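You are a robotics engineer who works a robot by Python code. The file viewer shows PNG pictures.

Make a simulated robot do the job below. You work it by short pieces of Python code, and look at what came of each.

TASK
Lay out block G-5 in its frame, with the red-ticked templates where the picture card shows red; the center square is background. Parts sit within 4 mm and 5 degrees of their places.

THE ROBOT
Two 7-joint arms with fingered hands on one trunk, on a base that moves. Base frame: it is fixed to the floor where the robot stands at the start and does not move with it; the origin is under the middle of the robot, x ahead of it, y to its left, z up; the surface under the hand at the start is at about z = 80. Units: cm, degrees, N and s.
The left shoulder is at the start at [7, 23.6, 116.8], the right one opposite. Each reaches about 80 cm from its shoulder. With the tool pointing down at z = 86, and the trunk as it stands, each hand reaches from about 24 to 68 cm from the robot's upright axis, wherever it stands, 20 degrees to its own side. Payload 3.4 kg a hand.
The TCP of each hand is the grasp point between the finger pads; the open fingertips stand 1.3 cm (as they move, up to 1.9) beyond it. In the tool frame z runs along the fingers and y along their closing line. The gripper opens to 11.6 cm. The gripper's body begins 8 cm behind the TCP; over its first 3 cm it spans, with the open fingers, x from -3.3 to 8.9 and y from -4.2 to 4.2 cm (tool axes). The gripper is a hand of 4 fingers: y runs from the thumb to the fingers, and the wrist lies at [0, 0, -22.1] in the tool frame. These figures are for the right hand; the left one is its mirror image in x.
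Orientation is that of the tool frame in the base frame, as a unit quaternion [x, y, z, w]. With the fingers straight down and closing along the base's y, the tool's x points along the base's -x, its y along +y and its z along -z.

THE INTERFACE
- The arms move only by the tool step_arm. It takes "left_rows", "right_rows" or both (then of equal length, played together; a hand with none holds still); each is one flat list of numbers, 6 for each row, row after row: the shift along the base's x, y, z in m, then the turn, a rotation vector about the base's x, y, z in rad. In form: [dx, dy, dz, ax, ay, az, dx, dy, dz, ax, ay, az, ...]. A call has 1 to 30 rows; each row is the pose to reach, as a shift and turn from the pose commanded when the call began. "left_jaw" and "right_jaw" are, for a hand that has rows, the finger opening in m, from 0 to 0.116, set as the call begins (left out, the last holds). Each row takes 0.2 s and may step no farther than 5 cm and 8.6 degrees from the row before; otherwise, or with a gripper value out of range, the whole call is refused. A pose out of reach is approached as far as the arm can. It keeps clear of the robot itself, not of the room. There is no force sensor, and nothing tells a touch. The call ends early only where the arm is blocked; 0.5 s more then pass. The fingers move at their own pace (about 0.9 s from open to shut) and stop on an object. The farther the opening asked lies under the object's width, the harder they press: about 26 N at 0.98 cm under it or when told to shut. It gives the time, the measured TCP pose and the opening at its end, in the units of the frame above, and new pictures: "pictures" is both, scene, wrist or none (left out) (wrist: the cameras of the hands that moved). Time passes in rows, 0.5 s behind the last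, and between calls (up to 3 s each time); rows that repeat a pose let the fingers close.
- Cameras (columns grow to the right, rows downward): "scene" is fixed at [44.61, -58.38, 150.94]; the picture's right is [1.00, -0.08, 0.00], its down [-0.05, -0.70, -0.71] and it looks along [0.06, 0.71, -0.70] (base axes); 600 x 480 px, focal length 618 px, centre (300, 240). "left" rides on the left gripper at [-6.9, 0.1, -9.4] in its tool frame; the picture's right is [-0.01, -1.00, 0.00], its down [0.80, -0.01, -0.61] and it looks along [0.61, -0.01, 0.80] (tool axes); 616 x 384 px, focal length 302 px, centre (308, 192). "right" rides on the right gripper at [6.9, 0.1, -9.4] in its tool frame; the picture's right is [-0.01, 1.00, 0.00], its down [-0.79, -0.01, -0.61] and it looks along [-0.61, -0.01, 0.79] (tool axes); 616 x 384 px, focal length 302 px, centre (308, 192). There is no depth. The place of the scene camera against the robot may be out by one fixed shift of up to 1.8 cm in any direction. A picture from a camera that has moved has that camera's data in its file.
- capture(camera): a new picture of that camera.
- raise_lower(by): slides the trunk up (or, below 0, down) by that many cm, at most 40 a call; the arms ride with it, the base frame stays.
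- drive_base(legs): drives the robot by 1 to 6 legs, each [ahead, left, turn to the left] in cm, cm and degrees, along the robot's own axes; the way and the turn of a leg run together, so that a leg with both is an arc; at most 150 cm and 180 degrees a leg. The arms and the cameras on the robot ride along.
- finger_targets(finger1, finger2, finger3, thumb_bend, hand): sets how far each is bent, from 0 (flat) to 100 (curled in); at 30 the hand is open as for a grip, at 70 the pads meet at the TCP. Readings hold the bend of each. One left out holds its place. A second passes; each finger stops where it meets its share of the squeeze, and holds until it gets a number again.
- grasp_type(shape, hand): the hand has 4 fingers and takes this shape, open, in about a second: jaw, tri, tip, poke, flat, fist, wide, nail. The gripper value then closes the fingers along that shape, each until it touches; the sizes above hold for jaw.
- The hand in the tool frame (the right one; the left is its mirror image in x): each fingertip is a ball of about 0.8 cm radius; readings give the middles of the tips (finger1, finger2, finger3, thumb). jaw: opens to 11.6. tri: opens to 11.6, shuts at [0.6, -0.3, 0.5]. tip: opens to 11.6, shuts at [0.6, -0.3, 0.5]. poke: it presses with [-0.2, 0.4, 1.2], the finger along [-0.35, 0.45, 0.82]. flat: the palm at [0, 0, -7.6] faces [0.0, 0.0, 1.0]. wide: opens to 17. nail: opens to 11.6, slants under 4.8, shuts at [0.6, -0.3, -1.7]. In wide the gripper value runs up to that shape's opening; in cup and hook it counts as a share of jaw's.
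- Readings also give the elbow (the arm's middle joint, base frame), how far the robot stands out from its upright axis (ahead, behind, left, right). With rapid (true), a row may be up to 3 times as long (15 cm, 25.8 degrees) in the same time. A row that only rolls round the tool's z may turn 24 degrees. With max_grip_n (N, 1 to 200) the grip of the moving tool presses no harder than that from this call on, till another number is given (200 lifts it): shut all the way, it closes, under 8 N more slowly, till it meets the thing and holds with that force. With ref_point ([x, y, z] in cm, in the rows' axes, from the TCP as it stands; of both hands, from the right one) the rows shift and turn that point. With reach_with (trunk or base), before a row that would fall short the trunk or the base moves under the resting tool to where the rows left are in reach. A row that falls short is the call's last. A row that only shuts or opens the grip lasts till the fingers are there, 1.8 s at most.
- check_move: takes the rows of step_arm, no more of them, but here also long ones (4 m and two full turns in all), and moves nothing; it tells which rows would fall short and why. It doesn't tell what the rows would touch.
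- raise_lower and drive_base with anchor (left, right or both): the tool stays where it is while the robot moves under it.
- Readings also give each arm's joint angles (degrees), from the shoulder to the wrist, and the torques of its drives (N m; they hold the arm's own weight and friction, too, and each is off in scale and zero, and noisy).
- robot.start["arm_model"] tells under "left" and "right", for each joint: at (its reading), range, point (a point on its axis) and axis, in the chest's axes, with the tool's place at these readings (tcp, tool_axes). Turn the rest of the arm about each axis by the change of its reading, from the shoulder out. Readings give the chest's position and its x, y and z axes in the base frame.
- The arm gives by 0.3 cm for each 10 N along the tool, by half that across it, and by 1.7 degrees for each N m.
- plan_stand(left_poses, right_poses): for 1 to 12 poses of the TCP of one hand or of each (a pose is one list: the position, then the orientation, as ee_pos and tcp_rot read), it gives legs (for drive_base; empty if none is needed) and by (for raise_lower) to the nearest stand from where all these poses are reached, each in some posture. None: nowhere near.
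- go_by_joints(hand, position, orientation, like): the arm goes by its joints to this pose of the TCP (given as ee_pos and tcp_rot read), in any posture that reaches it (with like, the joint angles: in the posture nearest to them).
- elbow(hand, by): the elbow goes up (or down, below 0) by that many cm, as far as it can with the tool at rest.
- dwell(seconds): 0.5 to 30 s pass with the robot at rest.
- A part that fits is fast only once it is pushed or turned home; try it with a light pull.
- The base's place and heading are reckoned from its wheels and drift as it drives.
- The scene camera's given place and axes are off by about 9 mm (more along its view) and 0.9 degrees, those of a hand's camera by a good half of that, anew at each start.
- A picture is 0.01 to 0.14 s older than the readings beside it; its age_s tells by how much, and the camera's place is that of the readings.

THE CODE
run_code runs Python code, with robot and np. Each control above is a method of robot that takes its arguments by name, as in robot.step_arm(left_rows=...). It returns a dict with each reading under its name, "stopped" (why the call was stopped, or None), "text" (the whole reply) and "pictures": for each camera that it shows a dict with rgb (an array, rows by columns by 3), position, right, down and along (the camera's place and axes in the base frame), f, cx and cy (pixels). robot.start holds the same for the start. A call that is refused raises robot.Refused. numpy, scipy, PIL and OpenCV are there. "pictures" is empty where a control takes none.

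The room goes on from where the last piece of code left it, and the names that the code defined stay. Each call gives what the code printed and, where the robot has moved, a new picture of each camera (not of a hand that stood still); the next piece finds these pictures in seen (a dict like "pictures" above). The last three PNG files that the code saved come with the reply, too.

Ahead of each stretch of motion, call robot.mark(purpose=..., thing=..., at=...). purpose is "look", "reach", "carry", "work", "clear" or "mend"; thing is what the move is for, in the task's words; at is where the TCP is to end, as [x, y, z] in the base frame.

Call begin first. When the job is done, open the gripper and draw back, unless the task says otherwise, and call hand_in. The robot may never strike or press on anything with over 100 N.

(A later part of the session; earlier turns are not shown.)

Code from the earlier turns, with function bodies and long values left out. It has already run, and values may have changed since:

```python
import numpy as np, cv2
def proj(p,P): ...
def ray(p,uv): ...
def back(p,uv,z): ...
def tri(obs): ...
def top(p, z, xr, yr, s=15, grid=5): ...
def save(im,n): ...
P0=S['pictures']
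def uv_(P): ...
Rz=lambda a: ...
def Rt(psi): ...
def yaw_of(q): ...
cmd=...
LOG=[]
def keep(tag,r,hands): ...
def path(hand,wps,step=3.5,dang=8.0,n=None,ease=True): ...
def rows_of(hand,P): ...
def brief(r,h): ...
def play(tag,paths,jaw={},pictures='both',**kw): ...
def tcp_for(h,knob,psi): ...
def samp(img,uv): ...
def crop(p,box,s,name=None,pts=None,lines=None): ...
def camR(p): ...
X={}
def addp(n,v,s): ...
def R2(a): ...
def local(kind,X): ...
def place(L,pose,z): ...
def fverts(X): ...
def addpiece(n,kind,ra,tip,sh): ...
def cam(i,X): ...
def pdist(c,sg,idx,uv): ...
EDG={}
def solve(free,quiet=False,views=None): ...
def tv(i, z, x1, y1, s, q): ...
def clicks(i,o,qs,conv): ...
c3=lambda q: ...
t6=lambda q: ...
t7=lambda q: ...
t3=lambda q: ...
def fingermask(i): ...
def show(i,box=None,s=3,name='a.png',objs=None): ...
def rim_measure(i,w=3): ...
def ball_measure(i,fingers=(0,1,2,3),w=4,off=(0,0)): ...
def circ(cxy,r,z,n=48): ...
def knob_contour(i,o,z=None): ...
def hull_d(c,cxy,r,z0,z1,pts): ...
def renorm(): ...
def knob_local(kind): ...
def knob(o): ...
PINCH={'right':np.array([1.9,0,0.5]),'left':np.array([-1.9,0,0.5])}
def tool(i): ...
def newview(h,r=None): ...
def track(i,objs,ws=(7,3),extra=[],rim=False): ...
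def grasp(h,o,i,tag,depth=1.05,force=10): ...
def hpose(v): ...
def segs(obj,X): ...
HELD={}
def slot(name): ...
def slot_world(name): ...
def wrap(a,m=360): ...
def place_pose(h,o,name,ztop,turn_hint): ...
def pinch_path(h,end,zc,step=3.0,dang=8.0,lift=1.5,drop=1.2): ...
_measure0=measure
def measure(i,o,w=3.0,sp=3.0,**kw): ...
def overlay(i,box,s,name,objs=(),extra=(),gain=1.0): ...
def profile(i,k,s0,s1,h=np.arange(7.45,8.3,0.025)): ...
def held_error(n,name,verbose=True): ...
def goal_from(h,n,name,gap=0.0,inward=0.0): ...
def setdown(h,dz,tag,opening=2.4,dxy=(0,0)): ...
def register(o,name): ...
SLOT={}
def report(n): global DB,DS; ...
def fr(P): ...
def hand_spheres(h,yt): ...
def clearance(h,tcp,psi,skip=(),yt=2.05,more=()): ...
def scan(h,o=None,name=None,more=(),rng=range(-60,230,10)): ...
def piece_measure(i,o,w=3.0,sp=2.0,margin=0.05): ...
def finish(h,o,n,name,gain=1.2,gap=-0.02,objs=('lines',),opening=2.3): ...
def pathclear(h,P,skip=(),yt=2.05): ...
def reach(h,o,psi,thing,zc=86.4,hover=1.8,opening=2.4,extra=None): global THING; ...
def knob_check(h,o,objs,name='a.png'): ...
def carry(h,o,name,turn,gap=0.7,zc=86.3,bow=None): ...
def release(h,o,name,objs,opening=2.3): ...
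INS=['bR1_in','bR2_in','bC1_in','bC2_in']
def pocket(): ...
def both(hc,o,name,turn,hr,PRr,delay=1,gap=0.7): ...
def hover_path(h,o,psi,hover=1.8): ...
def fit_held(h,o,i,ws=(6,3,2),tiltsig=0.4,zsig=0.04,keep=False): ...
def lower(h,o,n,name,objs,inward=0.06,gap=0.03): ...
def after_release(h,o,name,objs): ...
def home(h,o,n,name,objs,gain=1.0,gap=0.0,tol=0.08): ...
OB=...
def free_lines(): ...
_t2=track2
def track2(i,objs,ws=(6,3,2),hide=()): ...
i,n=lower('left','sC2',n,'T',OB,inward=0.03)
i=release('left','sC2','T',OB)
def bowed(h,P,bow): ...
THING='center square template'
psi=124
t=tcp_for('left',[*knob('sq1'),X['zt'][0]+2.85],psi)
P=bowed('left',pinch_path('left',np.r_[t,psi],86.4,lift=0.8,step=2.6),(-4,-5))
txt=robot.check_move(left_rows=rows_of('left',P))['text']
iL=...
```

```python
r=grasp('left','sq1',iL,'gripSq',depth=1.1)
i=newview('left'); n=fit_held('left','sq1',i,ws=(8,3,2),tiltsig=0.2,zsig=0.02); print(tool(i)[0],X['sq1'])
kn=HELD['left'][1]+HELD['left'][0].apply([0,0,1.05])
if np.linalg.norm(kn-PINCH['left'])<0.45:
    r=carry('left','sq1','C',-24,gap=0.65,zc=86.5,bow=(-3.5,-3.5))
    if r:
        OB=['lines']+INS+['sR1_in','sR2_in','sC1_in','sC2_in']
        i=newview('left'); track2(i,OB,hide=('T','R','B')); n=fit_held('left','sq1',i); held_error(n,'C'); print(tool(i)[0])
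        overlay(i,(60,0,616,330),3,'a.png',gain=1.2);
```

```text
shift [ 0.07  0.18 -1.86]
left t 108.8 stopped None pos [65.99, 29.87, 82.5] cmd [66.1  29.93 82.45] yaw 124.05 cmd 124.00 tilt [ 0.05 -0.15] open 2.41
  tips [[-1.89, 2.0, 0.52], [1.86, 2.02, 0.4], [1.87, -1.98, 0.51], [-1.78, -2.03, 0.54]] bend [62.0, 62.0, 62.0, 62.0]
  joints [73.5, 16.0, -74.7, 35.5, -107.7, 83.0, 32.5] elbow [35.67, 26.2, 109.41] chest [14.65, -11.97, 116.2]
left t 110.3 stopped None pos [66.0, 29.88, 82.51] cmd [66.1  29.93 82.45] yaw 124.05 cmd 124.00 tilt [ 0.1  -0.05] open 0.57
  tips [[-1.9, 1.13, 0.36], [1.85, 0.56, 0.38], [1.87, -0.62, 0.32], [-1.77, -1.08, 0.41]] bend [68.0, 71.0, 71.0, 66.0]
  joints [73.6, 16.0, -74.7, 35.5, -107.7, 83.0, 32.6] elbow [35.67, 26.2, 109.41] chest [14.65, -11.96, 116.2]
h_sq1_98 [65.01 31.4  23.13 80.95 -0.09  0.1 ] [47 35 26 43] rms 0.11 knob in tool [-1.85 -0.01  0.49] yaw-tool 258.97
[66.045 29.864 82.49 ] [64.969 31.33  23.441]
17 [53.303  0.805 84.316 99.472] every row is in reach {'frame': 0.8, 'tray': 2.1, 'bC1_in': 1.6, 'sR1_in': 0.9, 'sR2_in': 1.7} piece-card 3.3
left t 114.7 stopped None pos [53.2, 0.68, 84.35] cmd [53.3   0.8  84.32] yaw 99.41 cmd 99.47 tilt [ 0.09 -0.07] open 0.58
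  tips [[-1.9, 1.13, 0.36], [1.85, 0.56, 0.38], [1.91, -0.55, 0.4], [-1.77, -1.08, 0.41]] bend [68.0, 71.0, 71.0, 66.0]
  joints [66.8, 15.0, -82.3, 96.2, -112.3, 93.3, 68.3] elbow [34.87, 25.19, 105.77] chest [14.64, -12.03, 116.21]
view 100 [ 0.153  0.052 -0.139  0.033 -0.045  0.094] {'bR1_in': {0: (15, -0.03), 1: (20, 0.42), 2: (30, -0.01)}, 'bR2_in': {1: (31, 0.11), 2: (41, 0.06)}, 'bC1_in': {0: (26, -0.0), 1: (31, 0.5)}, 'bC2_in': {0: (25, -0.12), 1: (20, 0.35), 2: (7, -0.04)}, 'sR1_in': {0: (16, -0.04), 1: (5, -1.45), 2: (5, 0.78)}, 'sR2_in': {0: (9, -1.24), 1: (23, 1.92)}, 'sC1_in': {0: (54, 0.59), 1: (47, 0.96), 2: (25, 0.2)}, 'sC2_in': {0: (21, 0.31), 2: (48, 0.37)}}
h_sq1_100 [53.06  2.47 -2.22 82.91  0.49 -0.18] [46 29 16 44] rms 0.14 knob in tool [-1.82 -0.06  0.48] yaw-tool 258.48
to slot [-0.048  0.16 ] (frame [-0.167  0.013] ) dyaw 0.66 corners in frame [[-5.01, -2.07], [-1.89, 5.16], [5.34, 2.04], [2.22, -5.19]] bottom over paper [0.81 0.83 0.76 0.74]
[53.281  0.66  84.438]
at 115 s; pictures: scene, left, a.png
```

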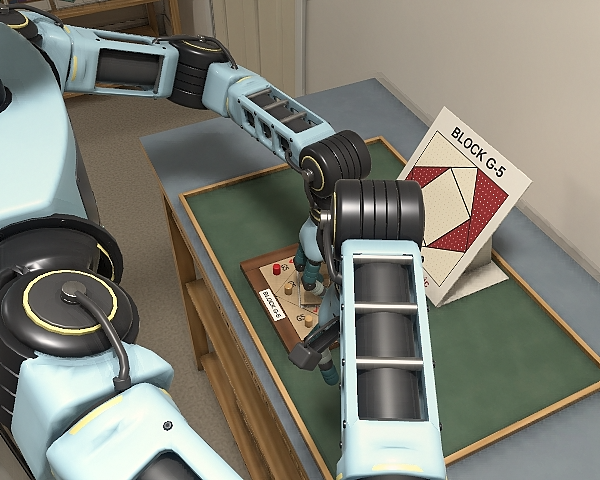

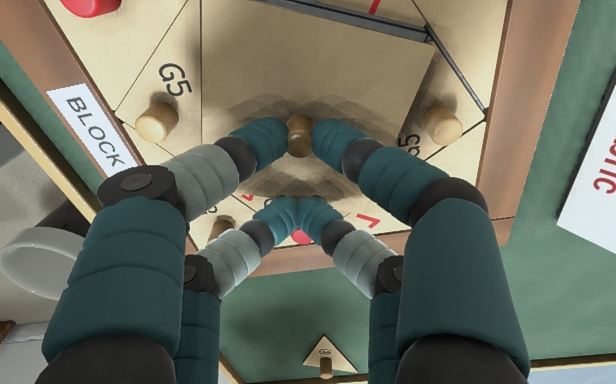

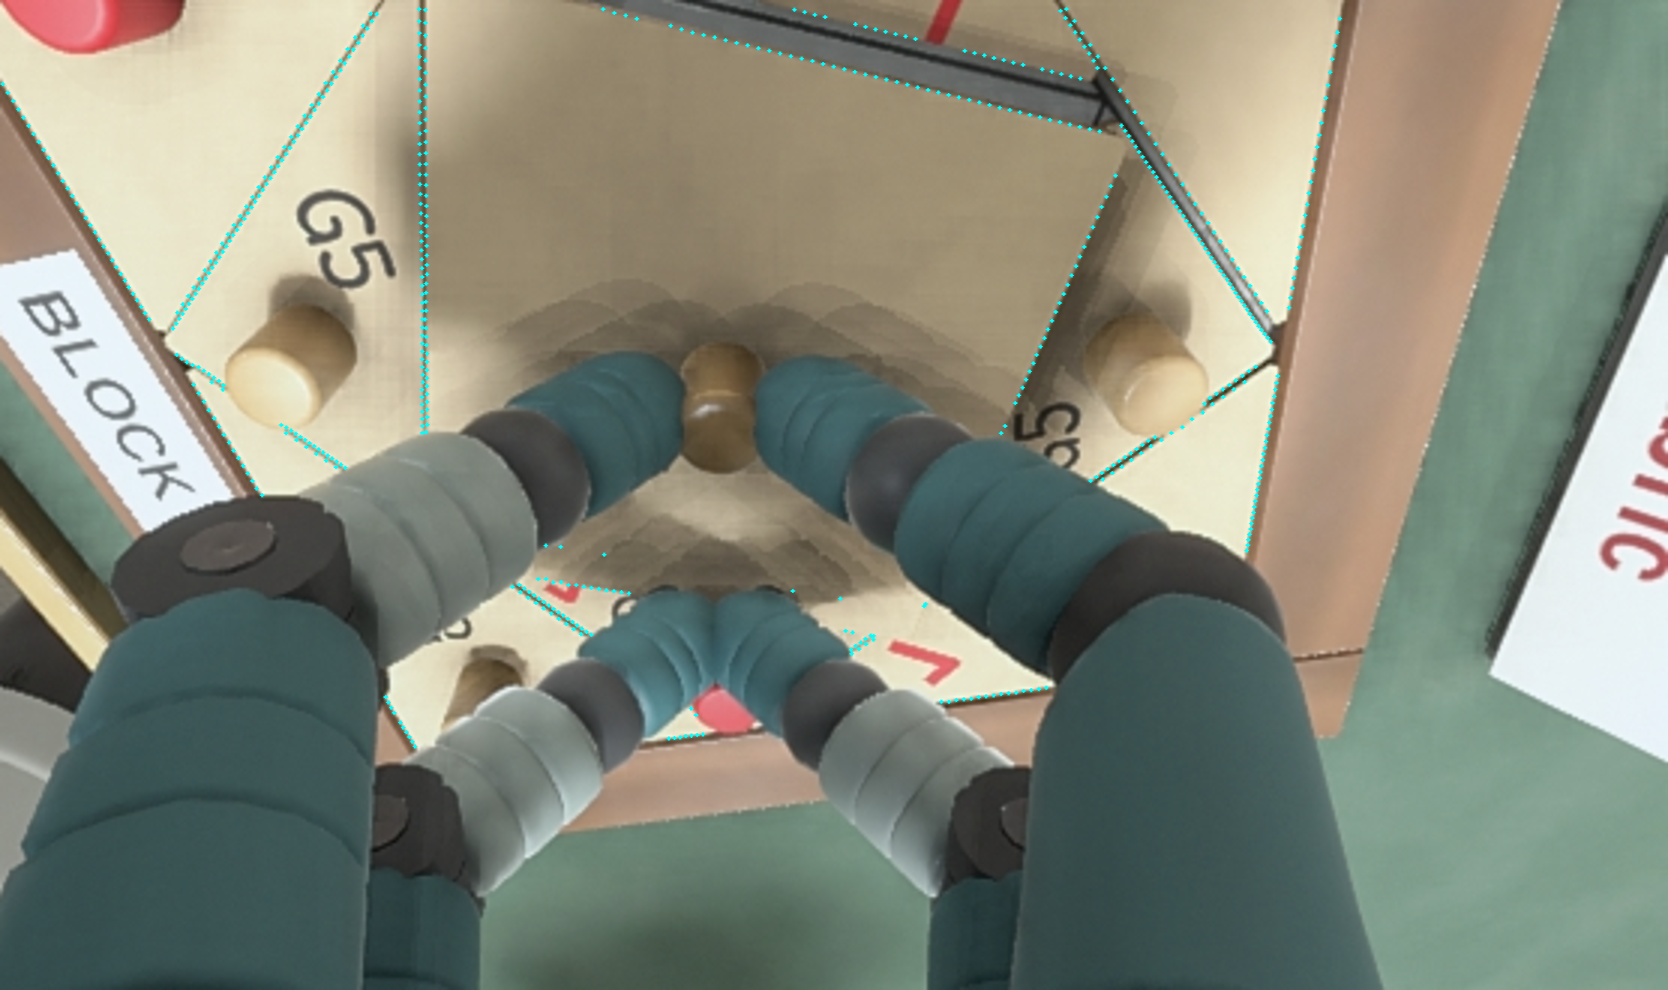

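```python
from scipy.optimize import linprog
ALLIN=INS+['sR1_in','sR2_in','sC1_in','sC2_in']
vs=[63,68,70,72,76,79,83,85,90,94,100]
EDG.pop((100,'sR1_in'),None)
solve(ALLIN+['v%d'%j for j in vs],quiet=True,views=vs+[17,27,38,50,34,36,44,46])
for m in ALLIN: report(m)
pocket()
def best_square():
    C,M,I=fverts(X); A=[];b=[]; ins=0.03
    for m,s in SLOT.items():
        if s in('T','R','B','L'):
            k='TRBL'.index(s); P0_,P1_=I[k],I[k-1]; d=(P1_-P0_)/np.linalg.norm(P1_-P0_); nn=np.array([-d[1],d[0]]); nn*=np.sign(nn@P0_)
            for v in fr(segs(m,X)[:,0])[1:,:2]:
                A.append([nn[0],nn[1],np.radians(1)*(nn@np.array([-v[1],v[0]])),1]); b.append((v-P0_)@nn+ins)
    A=np.array(A);b=np.array(b); x=np.linalg.lstsq(A,b,rcond=None)[0]; print('best',x,'gaps',(b-A[:,:3]@x[:3]).round(2)); return x,A,b
xq,Aq,bq=best_square()
_slot0=slot
def slot(name):
    k,a=_slot0(name)
    return (k+xq[:2],a+xq[2]) if name=='C' else (k,a)
def sq_gaps(n):
    f=X['frame']; k,a=_slot0('C'); x=np.r_[fr(X[n][[0,1,3]])[:2],wrap(X[n][2]-f[2]-a,90)]; print('square at',x,'gaps',(bq-Aq[:,:3]@x).round(2)); return (bq-Aq[:,:3]@x).min()
n=fit_held('left','sq1',100); held_error(n,'C')
play('nearC',{'left':np.array([goal_from('left',n,'C',0.6),goal_from('left',n,'C',0.42)])})
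i=newview('left'); OBq=[o for o in OB if o!='sR1_in']; track2(i,OBq,ws=(5,2.5,2),hide=('T','R','B')); n=fit_held('left','sq1',i); held_error(n,'C'); sq_gaps(n)
overlay(i,(100,0,500,240),4,'a.png',gain=1.2);
```

```text
bR1_in TR off nominal (frame axes) [0.085 0.077] deg -0.02 [[7.68, 7.67], [7.67, -1.35], [1.65, 7.67]]
bR2_in BL off nominal (frame axes) [-0.084 -0.085] deg -0.06 [[-7.68, -7.67], [-7.67, 1.35], [-1.65, -7.68]]
bC1_in TL off nominal (frame axes) [-0.08   0.081] deg -0.09 [[-7.67, 7.67], [1.35, 7.66], [-7.68, 1.65]]
bC2_in BR off nominal (frame axes) [ 0.047 -0.074] deg -0.34 [[7.62, -7.68], [-1.4, -7.62], [7.66, -1.65]]
sR1_in R off nominal (frame axes) [ 0.119 -0.012] deg -0.84 [[7.7, -1.57], [2.22, -5.1], [5.35, 2.08]]
sR2_in L off nominal (frame axes) [-0.147  0.002] deg 0.16 [[-7.74, 1.52], [-2.32, 5.15], [-5.32, -2.09]]
sC1_in B off nominal (frame axes) [-0.055 -0.118] deg 0.10 [[-1.58, -7.71], [-5.2, -2.29], [2.04, -5.3]]
sC2_in T off nominal (frame axes) [0.053 0.013] deg 0.35 [[1.57, 7.61], [5.21, 2.2], [-2.04, 5.18]]
pocket edges beyond the printed line (tip end, short end) {'R': array([0.055, 0.173]), 'L': array([0.164, 0.146]), 'B': array([0.152, 0.143]), 'T': array([0.077, 0.033])}
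best [-0.037 -0.035 -0.089  0.148] gaps [0.11 0.22 0.18 0.15 0.14 0.12 0.16 0.1 ]
h_sq1_100 [53.05  2.47 -2.17 82.91  0.43 -0.3 ] [46 30 15 44] rms 0.13 knob in tool [-1.82 -0.06  0.48] yaw-tool 258.51
to slot [-0.093  0.182] (frame [-0.203 -0.022] ) dyaw 0.53 corners in frame [[-5.0, -2.07], [-1.89, 5.16], [5.34, 2.05], [2.23, -5.18]] bottom over paper [0.79 0.83 0.77 0.73]
left t 115.4 stopped None pos [53.15, 0.88, 84.05] cmd [53.23  0.99 83.95] yaw 99.98 cmd 100.00 tilt [ 0.09 -0.07] open 0.56
  tips [[-1.9, 1.13, 0.36], [1.85, 0.56, 0.38], [1.91, -0.55, 0.4], [-1.77, -1.08, 0.41]] bend [68.0, 71.0, 71.0, 67.0]
  joints [66.5, 15.4, -82.5, 96.2, -112.5, 93.1, 68.5] elbow [35.05, 25.52, 105.66] chest [14.64, -12.02, 116.21]
view 102 [ 0.065  0.073 -0.08   0.008  0.1    0.044] {'bR1_in': {0: (13, -0.02), 1: (20, 0.22), 2: (26, 0.05)}, 'bR2_in': {1: (33, 0.1), 2: (43, 0.03)}, 'bC1_in': {0: (29, 0.04), 1: (33, 0.07)}, 'bC2_in': {0: (17, 0.06), 1: (20, 0.2), 2: (13, -0.03)}, 'sR2_in': {0: (13, -0.16), 1: (11, 1.21)}, 'sC1_in': {0: (58, 0.24), 1: (46, 1.02), 2: (20, 0.4)}, 'sC2_in': {0: (20, 0.24), 1: (21, 1.54), 2: (48, 0.08)}}
h_sq1_102 [52.96  2.73 -1.78 82.59  0.22 -0.45] [46 35 20 43] rms 0.16 knob in tool [-1.84 -0.05  0.48] yaw-tool 258.36
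to slot [-0.001 -0.071] (frame [ 0.066 -0.026] ) dyaw 0.14 corners in frame [[-5.26, -2.1], [-2.2, 5.15], [5.05, 2.09], [1.99, -5.17]] bottom over paper [0.45 0.51 0.48 0.42]
square at [-0.103 -0.008 -0.224] gaps [0.19 0.28 0.12 0.07 0.15 0.11 0.17 0.09]
at 115 s; pictures: scene, left, a.png
```

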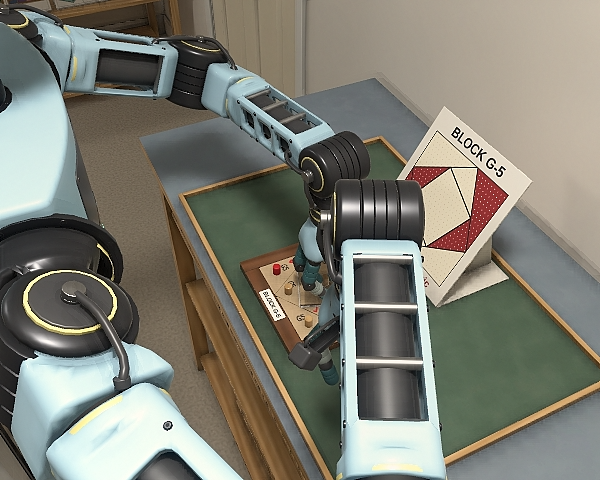

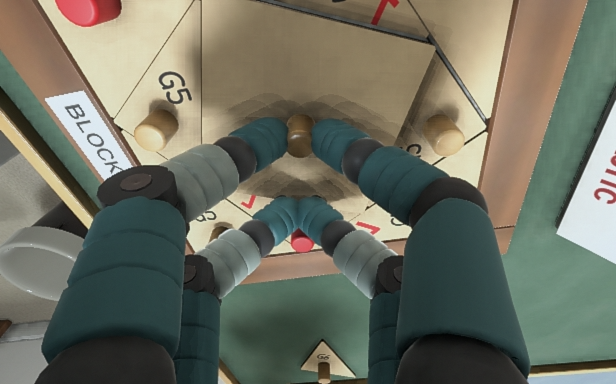

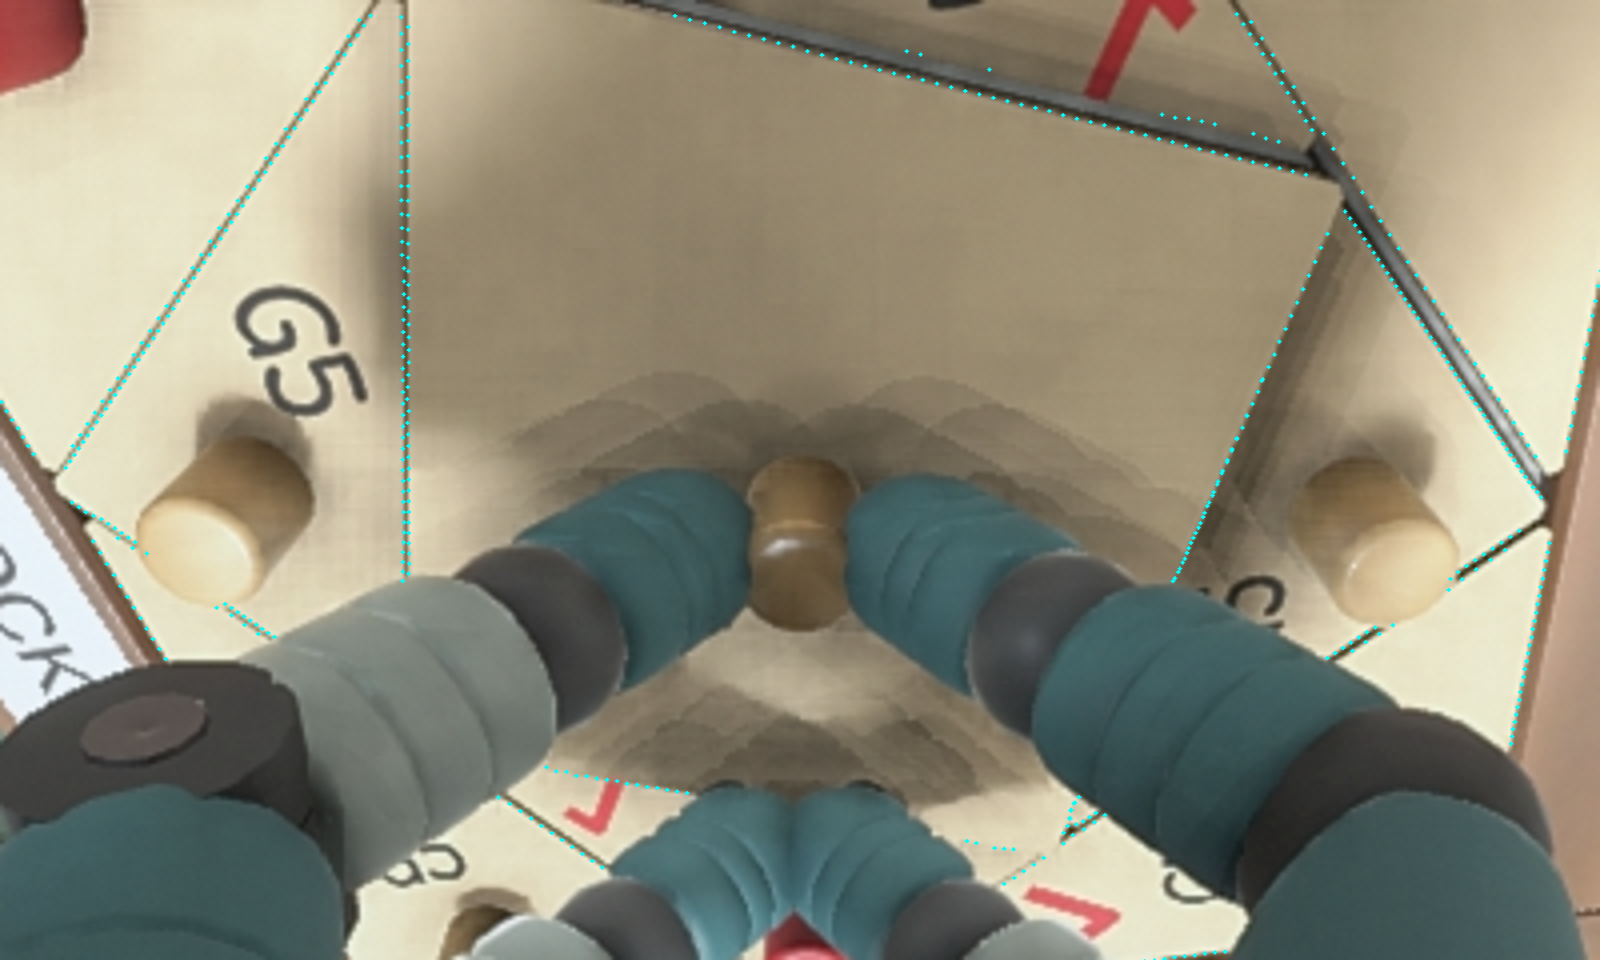

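```python
P=np.array([goal_from('left',n,'C',g) for g in(0.38,0.18,0.0)]); d,_,_=held_error(n,'C',False); P[:,:2]+=0.2*d
play('setC',{'left':P})
i=newview('left'); track2(i,OBq,ws=(5,2.5,2),hide=('T','R','B','L')); n=fit_held('left','sq1',i,tiltsig=1.0); held_error(n,'C'); sq_gaps(n)
crop(LOG[i],(100,0,500,260),4,'a.png');
```

```text
left t 116.3 stopped None pos [53.2, 0.89, 83.75] cmd [53.23  0.9  83.49] yaw 99.98 cmd 100.13 tilt [0.16 0.01] open 0.52
  tips [[-1.9, 1.13, 0.36], [1.85, 0.56, 0.38], [1.91, -0.55, 0.4], [-1.77, -1.08, 0.41]] bend [68.0, 71.0, 71.0, 67.0]
  joints [66.1, 15.3, -82.9, 95.9, -113.0, 92.6, 68.4] elbow [34.94, 25.26, 105.55] chest [14.64, -12.03, 116.21]
view 104 [ 0.065  0.036 -0.076  0.005 -0.016  0.008] {'bR1_in': {0: (12, -0.04), 1: (20, 0.13), 2: (29, 0.01)}, 'bR2_in': {1: (33, 0.05), 2: (43, 0.0)}, 'bC1_in': {0: (28, 0.06), 1: (33, -0.0)}, 'bC2_in': {0: (14, 0.11), 1: (20, 0.15), 2: (16, -0.02)}, 'sR2_in': {0: (12, -0.15), 1: (38, 0.29)}, 'sC1_in': {0: (57, 0.24), 1: (45, 0.8), 2: (18, 0.32)}, 'sC2_in': {0: (19, 0.22), 1: (35, 0.32), 2: (49, 0.14)}}
h_sq1_104 [52.9   2.66 -1.75 82.19  0.19 -0.1 ] [45 32 21 26] rms 0.13 knob in tool [-1.85  0.01  0.43] yaw-tool 258.37
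to slot [ 0.063 -0.007] (frame [0.029 0.057] ) dyaw 0.10 corners in frame [[-5.22, -2.19], [-2.16, 5.06], [5.09, 2.01], [2.03, -5.25]] bottom over paper [0.07 0.08 0.06 0.04]
square at [-0.066 -0.092 -0.191] gaps [0.12 0.22 0.18 0.14 0.09 0.05 0.23 0.16]
at 116 s; pictures: scene, left, a.png
```

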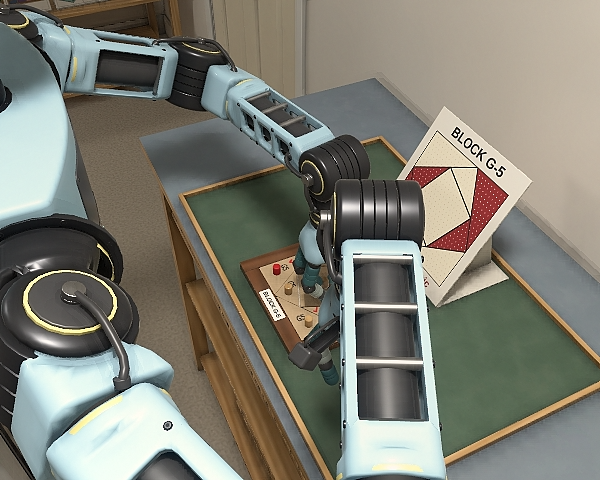

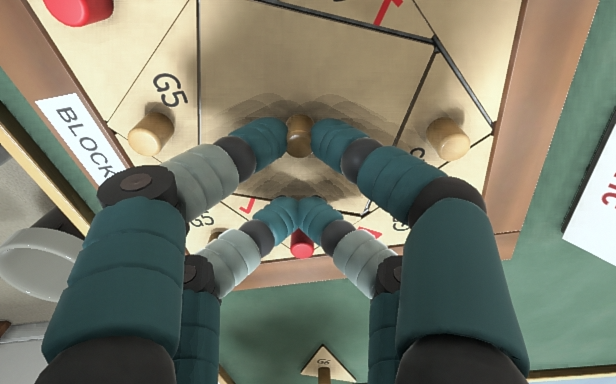

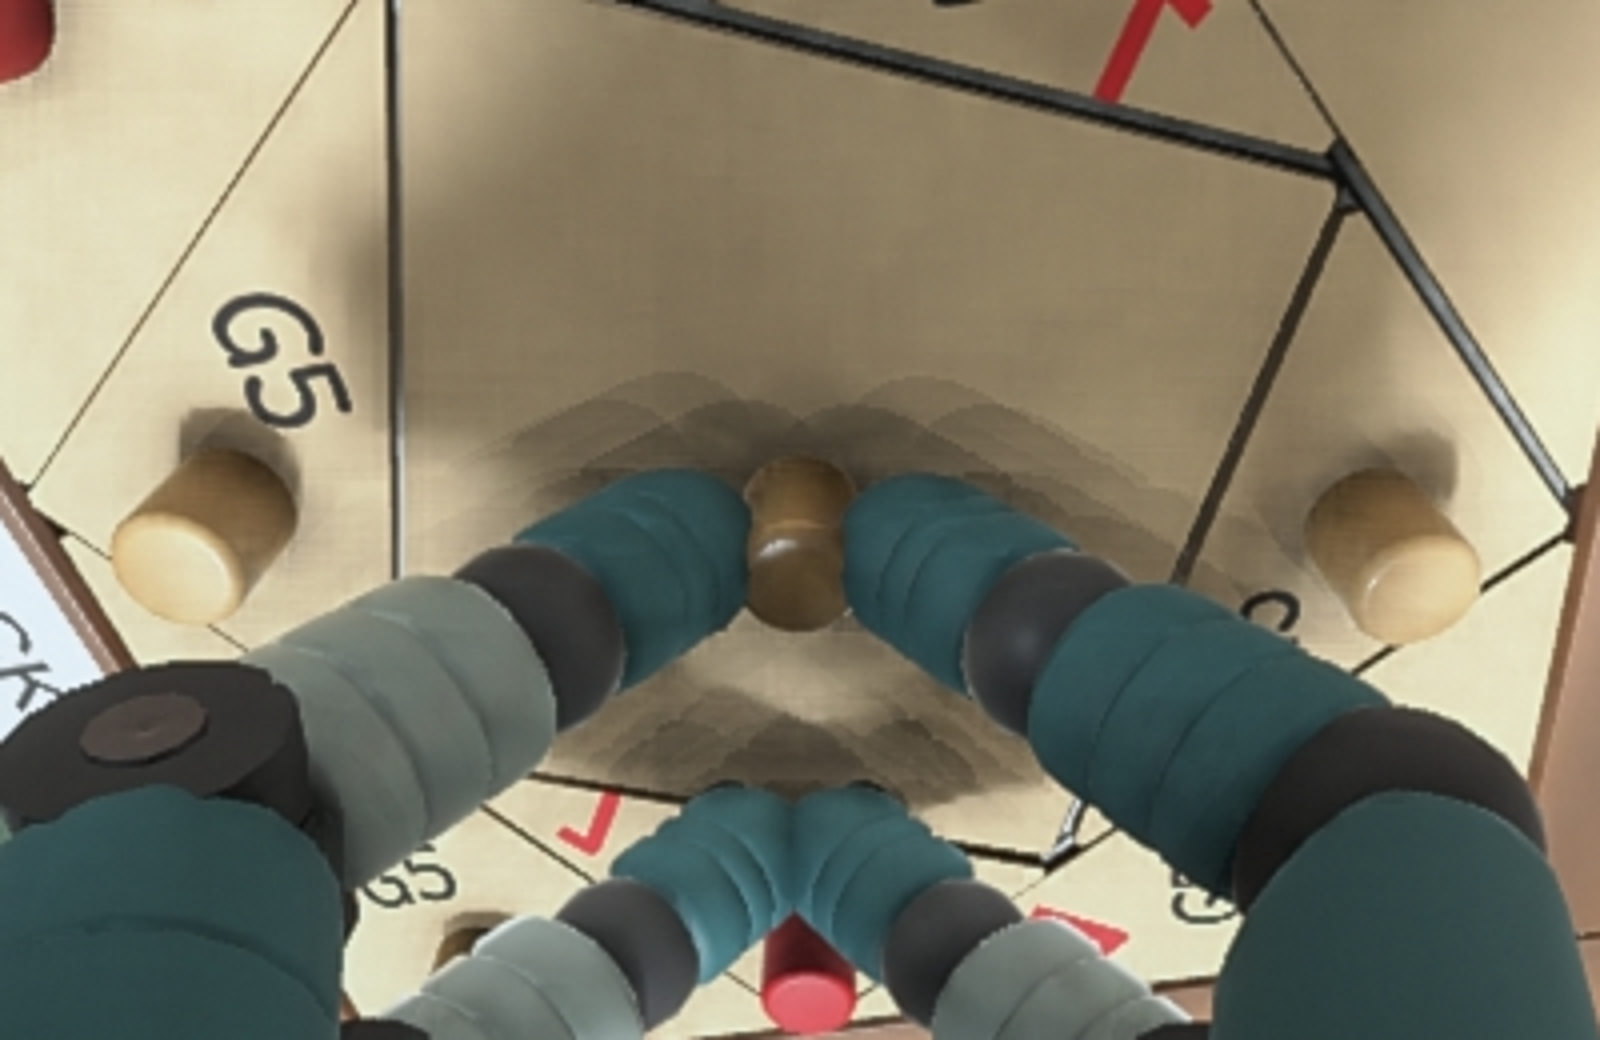

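```python
i=release('left','sq1','C',OBq)
p0,y0=cmd['left']; off=R2(X['frame'][2])@np.array([-6.0,-2.0])
P=np.array([np.r_[p0+[0,0,dz],y0] for dz in(0.6,1.8,3.6)]+[np.r_[p0+[off[0]*f_,off[1]*f_,dz],y0] for f_,dz in((0.15,6),(0.45,8.5),(0.8,10.5),(1,11.5))])
robot.mark(purpose='clear',thing='block G-5',at=[float(x) for x in P[-1,:3].round(1)])
r=play('up',{'left':P}); iU=newview('left')
track2(iU,INS+['sR1_in','sR2_in','sC1_in','sC2_in','sq1_in'],hide=('T','R','B','L'))
crop(LOG[iU],(120,0,500,260),4,'a.png');
```

```text
left t 117.3 stopped None pos [53.21, 0.85, 83.57] cmd [53.23  0.9  83.49] yaw 99.98 cmd 100.13 tilt [ 0.09 -0.07] open 2.39
  tips [[-1.86, 2.03, 0.57], [1.93, 1.77, 0.44], [1.94, -1.73, 0.37], [-1.81, -2.03, 0.44]] bend [62.0, 63.0, 63.0, 61.0]
  joints [66.0, 15.3, -83.0, 95.9, -113.1, 92.4, 68.5] elbow [34.7, 25.52, 105.46] chest [14.63, -12.03, 116.21]
view 106 [ 0.152  0.051 -0.05  -0.112 -0.04  -0.06 ] {'bR1_in': {0: (20, -0.07), 1: (23, 0.18), 2: (22, 0.02)}, 'bR2_in': {1: (33, 0.06), 2: (43, 0.01)}, 'bC1_in': {0: (28, 0.05), 1: (33, -0.04)}, 'bC2_in': {0: (23, 0.08), 1: (22, 0.1), 2: (31, -0.02)}, 'sR2_in': {0: (13, -0.18), 1: (38, 0.33)}, 'sC1_in': {0: (58, 0.22), 1: (41, 0.88), 2: (11, 0.41)}, 'sC2_in': {0: (20, 0.31), 1: (38, 0.26), 2: (49, 0.13)}}
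sq1_in C off nominal (frame axes) [-0.008 -0.088] deg -0.03 [[-2.15, 5.03], [5.11, 1.98], [2.06, -5.28], [-5.2, -2.23]]
rms 0.17 [36 34 40 47]
pocket edges beyond the printed line (tip end, short end) {'R': array([0.055, 0.173]), 'L': array([0.164, 0.146]), 'B': array([0.152, 0.143]), 'T': array([0.077, 0.033])}
left t 119.3 stopped None pos [49.12, 5.88, 95.04] cmd [49.2   5.78 94.99] yaw 99.98 cmd 100.13 tilt [ 0.18 -0.15] open 2.4
  tips [[-1.86, 2.03, 0.57], [1.89, 1.88, 0.39], [1.93, -2.0, 0.44], [-1.81, -2.03, 0.44]] bend [62.0, 62.0, 62.0, 62.0]
  joints [78.9, 28.6, -77.5, 113.4, -96.4, 100.1, 73.0] elbow [32.97, 31.24, 112.02] chest [14.74, -11.92, 116.43]
view 108 [ 0.098 -0.036  0.01  -0.085 -0.023 -0.013] {'bR1_in': {0: (13, 0.03), 1: (22, 0.4), 2: (12, -0.03)}, 'bR2_in': {0: (60, -0.01), 1: (57, 0.38), 2: (36, -0.05)}, 'bC1_in': {0: (60, 0.07), 1: (57, 0.08), 2: (40, -0.15)}, 'bC2_in': {0: (32, -0.01), 1: (47, 0.37), 2: (28, 0.05)}, 'sR1_in': {0: (24, 0.47), 1: (38, 0.37), 2: (12, 0.56)}, 'sR2_in': {0: (44, 0.26), 1: (49, -0.03), 2: (33, 0.86)}, 'sC1_in': {0: (34, 0.44), 1: (36, 0.63), 2: (14, 0.58)}, 'sC2_in': {0: (14, 0.47), 1: (23, 0.1), 2: (23, -0.04)}, 'sq1_in': {0: (21, -0.13), 1: (36, 0.15), 2: (43, 0.49), 3: (52, -0.15)}}
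at 119 s; pictures: scene, left, a.png
```

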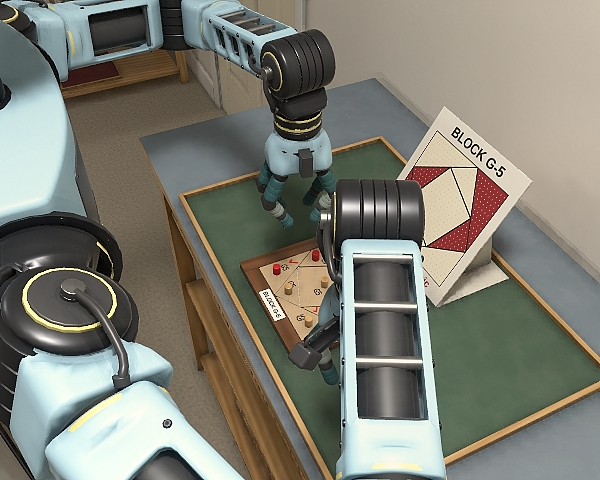

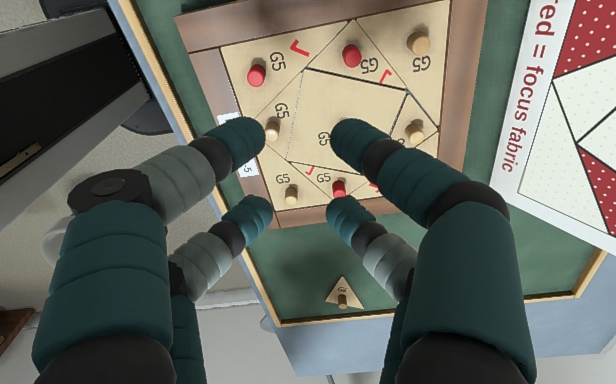

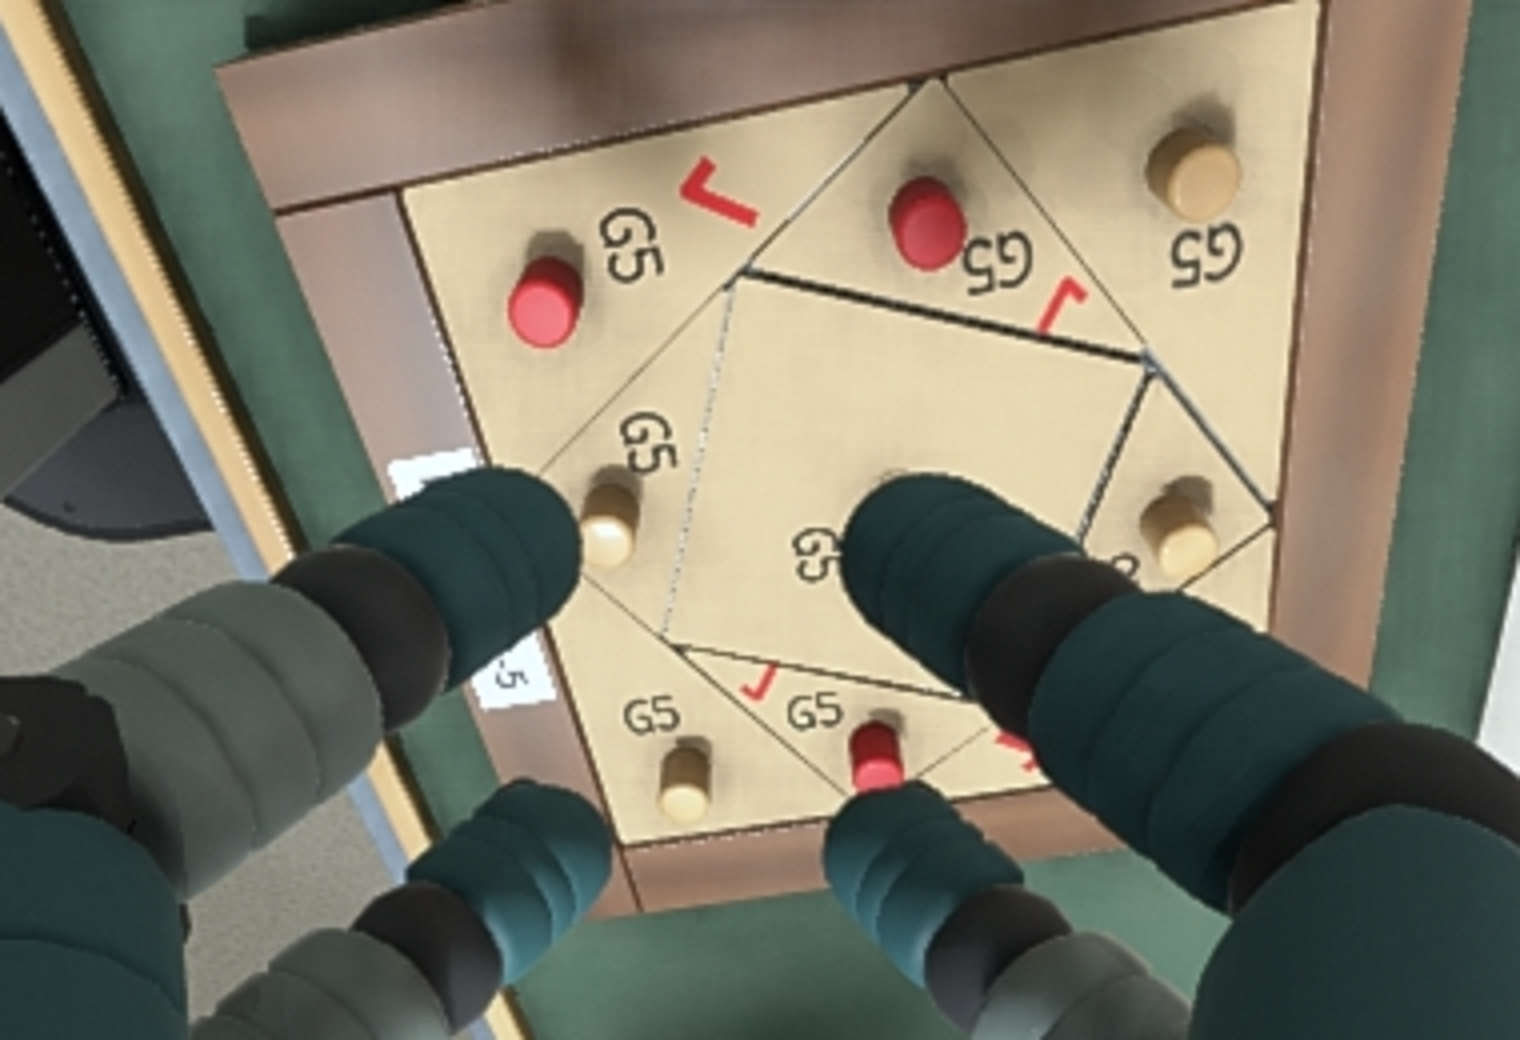

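```python
A=R2(X['frame'][2])
eL=np.r_[cmd['left'][0]+np.r_[A@[-9,-1],7],cmd['left'][1]]; eR=np.r_[cmd['right'][0]+np.r_[A@[-1,1],6],cmd['right'][1]]
PL=path('left',[eL],n=6); PR=path('right',[eR],n=6)
txt=robot.check_move(left_rows=rows_of('left',PL),right_rows=rows_of('right',PR))['text']; print(txt.split('\n')[0])
if txt.startswith('every row'):
    robot.mark(purpose='clear',thing='block G-5',at=[float(x) for x in eL[:3].round(1)])
    r=play('end',{'left':PL,'right':PR},jaw={'left':11.6,'right':11.6})
    ALL9=ALLIN+['sq1_in']; iE=newview('left'); track2(iE,ALL9,ws=(3,2),hide=('T','R','B','L'))
    solve(ALL9,quiet=True,views=[iE,iU]); slot=_slot0
    for m in ALL9: report(m)
    def frame_top(i,s=45):
        c=cam(i,X); g=np.arange(-12,12,1/s); Bq,Aa=np.meshgrid(-g,g,indexing='ij')
        W=place(np.c_[Aa.ravel(),Bq.ravel()],X['frame'],X['zin'][0]); uv=proj(c,W).reshape(len(g),len(g),2).astype(np.float32)
        return cv2.remap(LOG[i]['rgb'],uv[...,0]-.5,uv[...,1]-.5,cv2.INTER_CUBIC)
    save(frame_top(iE),'a.png')
    s1=r['pictures']['scene']['rgb']; save(np.hstack([P0['scene']['rgb'],s1]),'b.png')
```

```text
every row is in reach
left t 121.3 stopped None pos [44.81, 14.0, 102.14] cmd [ 45.03  13.82 101.99] yaw 99.98 cmd 100.13 tilt [0.16 0.01] open 11.6
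  tips [[-1.89, 6.54, 0.44], [1.92, 6.67, 0.39], [1.9, -6.61, 0.51], [-1.81, -6.7, 0.49]] bend [30.0, 30.0, 30.0, 25.0]
  joints [91.6, 47.7, -76.0, 122.9, -80.8, 101.9, 66.1] elbow [25.46, 37.02, 117.55] chest [14.58, -11.87, 116.18]
right t 121.3 stopped None pos [53.6, -21.8, 103.08] cmd [ 53.82 -21.7  103.  ] yaw 40.35 cmd 40.00 tilt [0. 0.] open 11.51
  tips [[1.82, 6.58, 0.44], [-1.93, 6.57, 0.49], [-1.89, -6.59, 0.49], [1.84, -6.58, 0.47]] bend [30.0, 30.0, 30.0, 31.0]
  joints [76.5, 67.2, -55.8, 134.4, -78.4, 109.2, 137.4] elbow [49.39, -50.08, 114.94] chest [14.58, -11.87, 116.18]
view 111 [ 0.01  -0.036 -0.052  0.015 -0.02  -0.012] {'bR1_in': {0: (27, 0.01), 1: (38, 0.46), 2: (17, 0.02)}, 'bR2_in': {0: (42, 0.14), 1: (47, 0.7), 2: (24, 0.02)}, 'bC1_in': {0: (37, 0.04), 1: (42, 0.31), 2: (30, -0.02)}, 'bC2_in': {0: (28, -0.04), 1: (38, 0.59), 2: (22, 0.12)}, 'sR1_in': {0: (15, 0.56), 1: (28, 0.46), 2: (8, 0.79)}, 'sR2_in': {0: (23, 0.44), 1: (29, 0.29), 2: (20, 0.64)}, 'sC1_in': {0: (25, 0.39), 1: (29, 0.84), 2: (15, 0.49)}, 'sC2_in': {0: (25, 0.58), 1: (27, 0.25), 2: (15, 0.11)}, 'sq1_in': {0: (29, 0.03), 1: (30, 0.29), 2: (29, 0.37), 3: (34, 0.01)}}
bR1_in TR off nominal (frame axes) [0.113 0.093] deg 0.07 [[7.7, 7.69], [7.71, -1.33], [1.68, 7.68]]
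bR2_in BL off nominal (frame axes) [-0.097 -0.1  ] deg -0.17 [[-7.69, -7.68], [-7.67, 1.34], [-1.67, -7.7]]
bC1_in TL off nominal (frame axes) [-0.087  0.088] deg -0.26 [[-7.67, 7.69], [1.35, 7.65], [-7.69, 1.66]]
bC2_in BR off nominal (frame axes) [ 0.065 -0.094] deg -0.31 [[7.64, -7.7], [-1.38, -7.65], [7.68, -1.67]]
sR1_in R off nominal (frame axes) [0.177 0.073] deg -0.54 [[7.76, -1.47], [2.3, -5.03], [5.39, 2.17]]
sR2_in L off nominal (frame axes) [-0.113  0.027] deg 0.05 [[-7.7, 1.55], [-2.28, 5.17], [-5.29, -2.07]]
sC1_in B off nominal (frame axes) [ 0.015 -0.182] deg 0.18 [[-1.51, -7.77], [-5.13, -2.36], [2.11, -5.36]]
sC2_in T off nominal (frame axes) [0.034 0.012] deg 0.38 [[1.55, 7.61], [5.19, 2.2], [-2.06, 5.17]]
sq1_in C off nominal (frame axes) [-0.045 -0.092] deg -0.04 [[-2.16, 5.06], [5.11, 2.02], [2.07, -5.24], [-5.2, -2.2]]
at 121 s; pictures: scene, right, left, a.png, b.png
```

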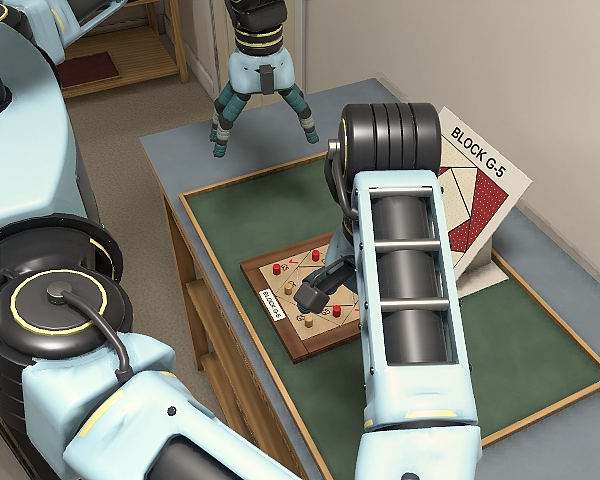

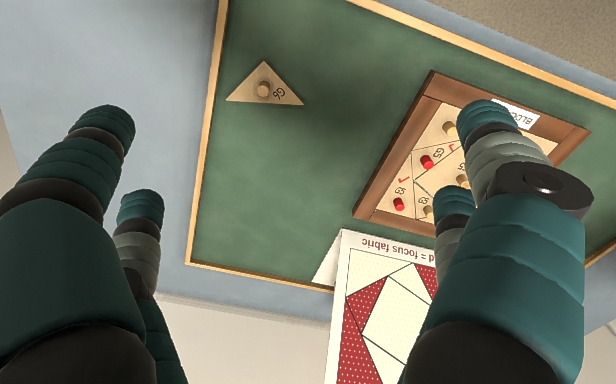

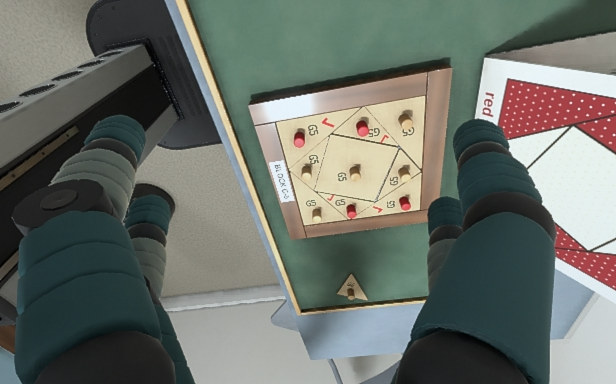

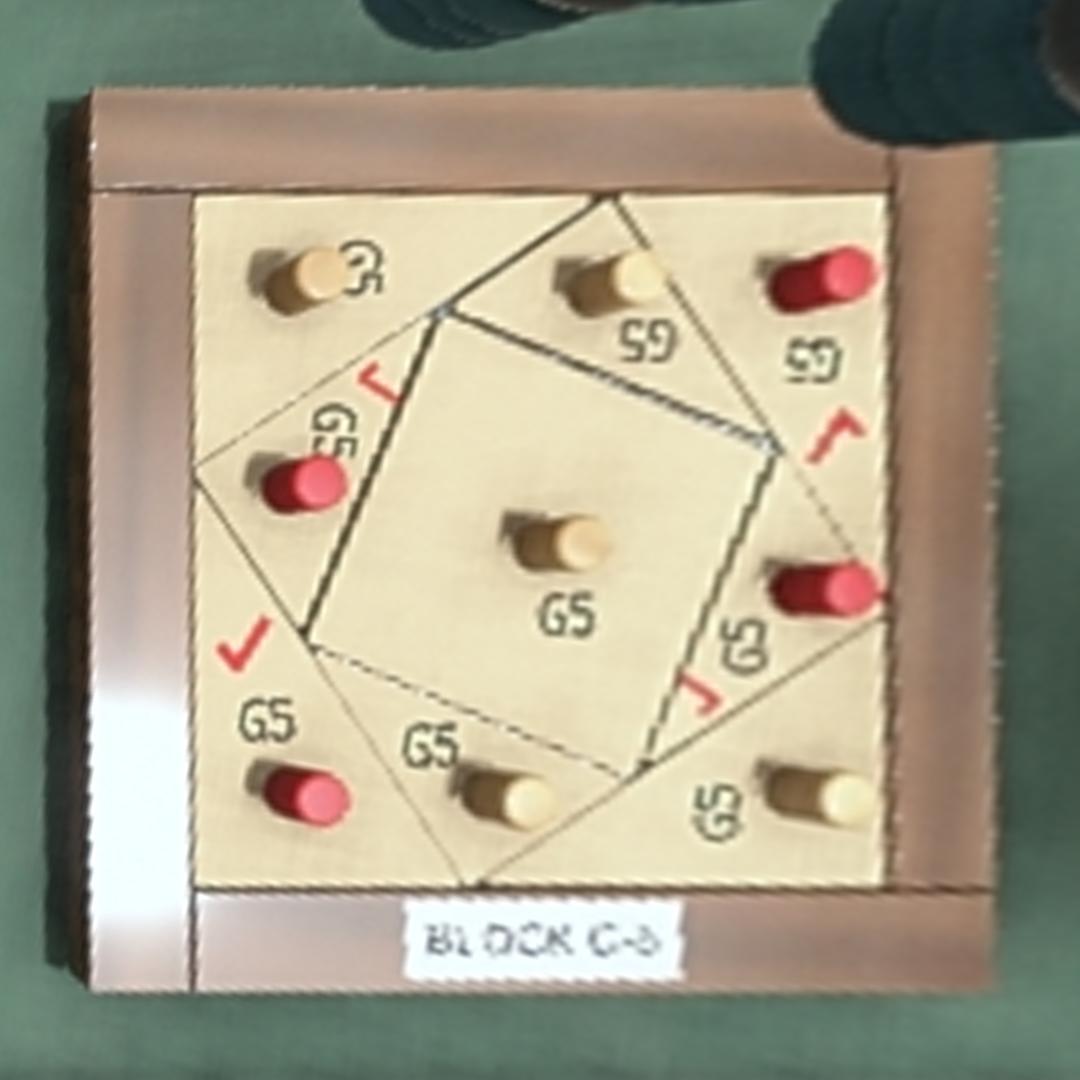

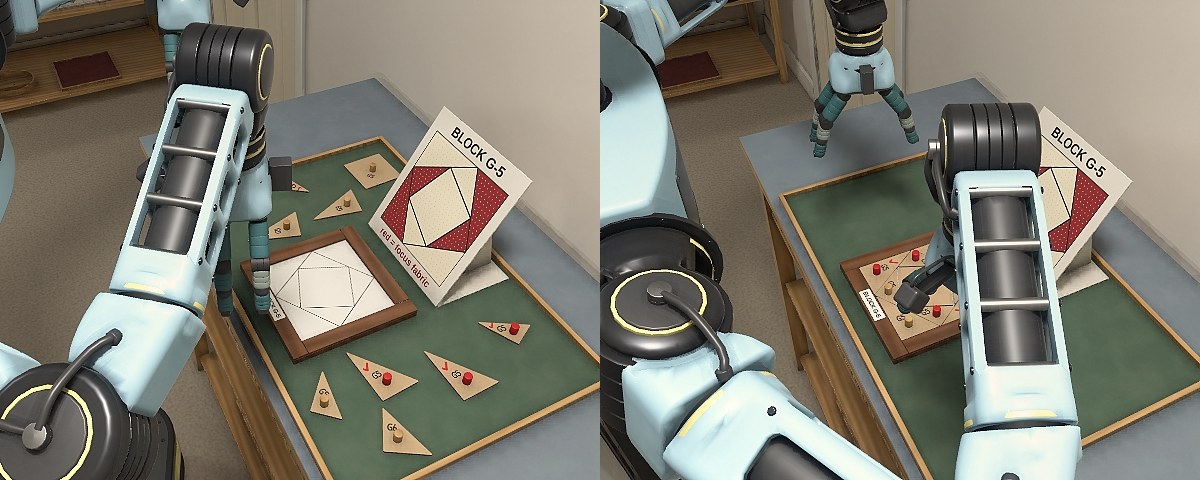

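Request:
hand_in()

```text
Handed in.
```

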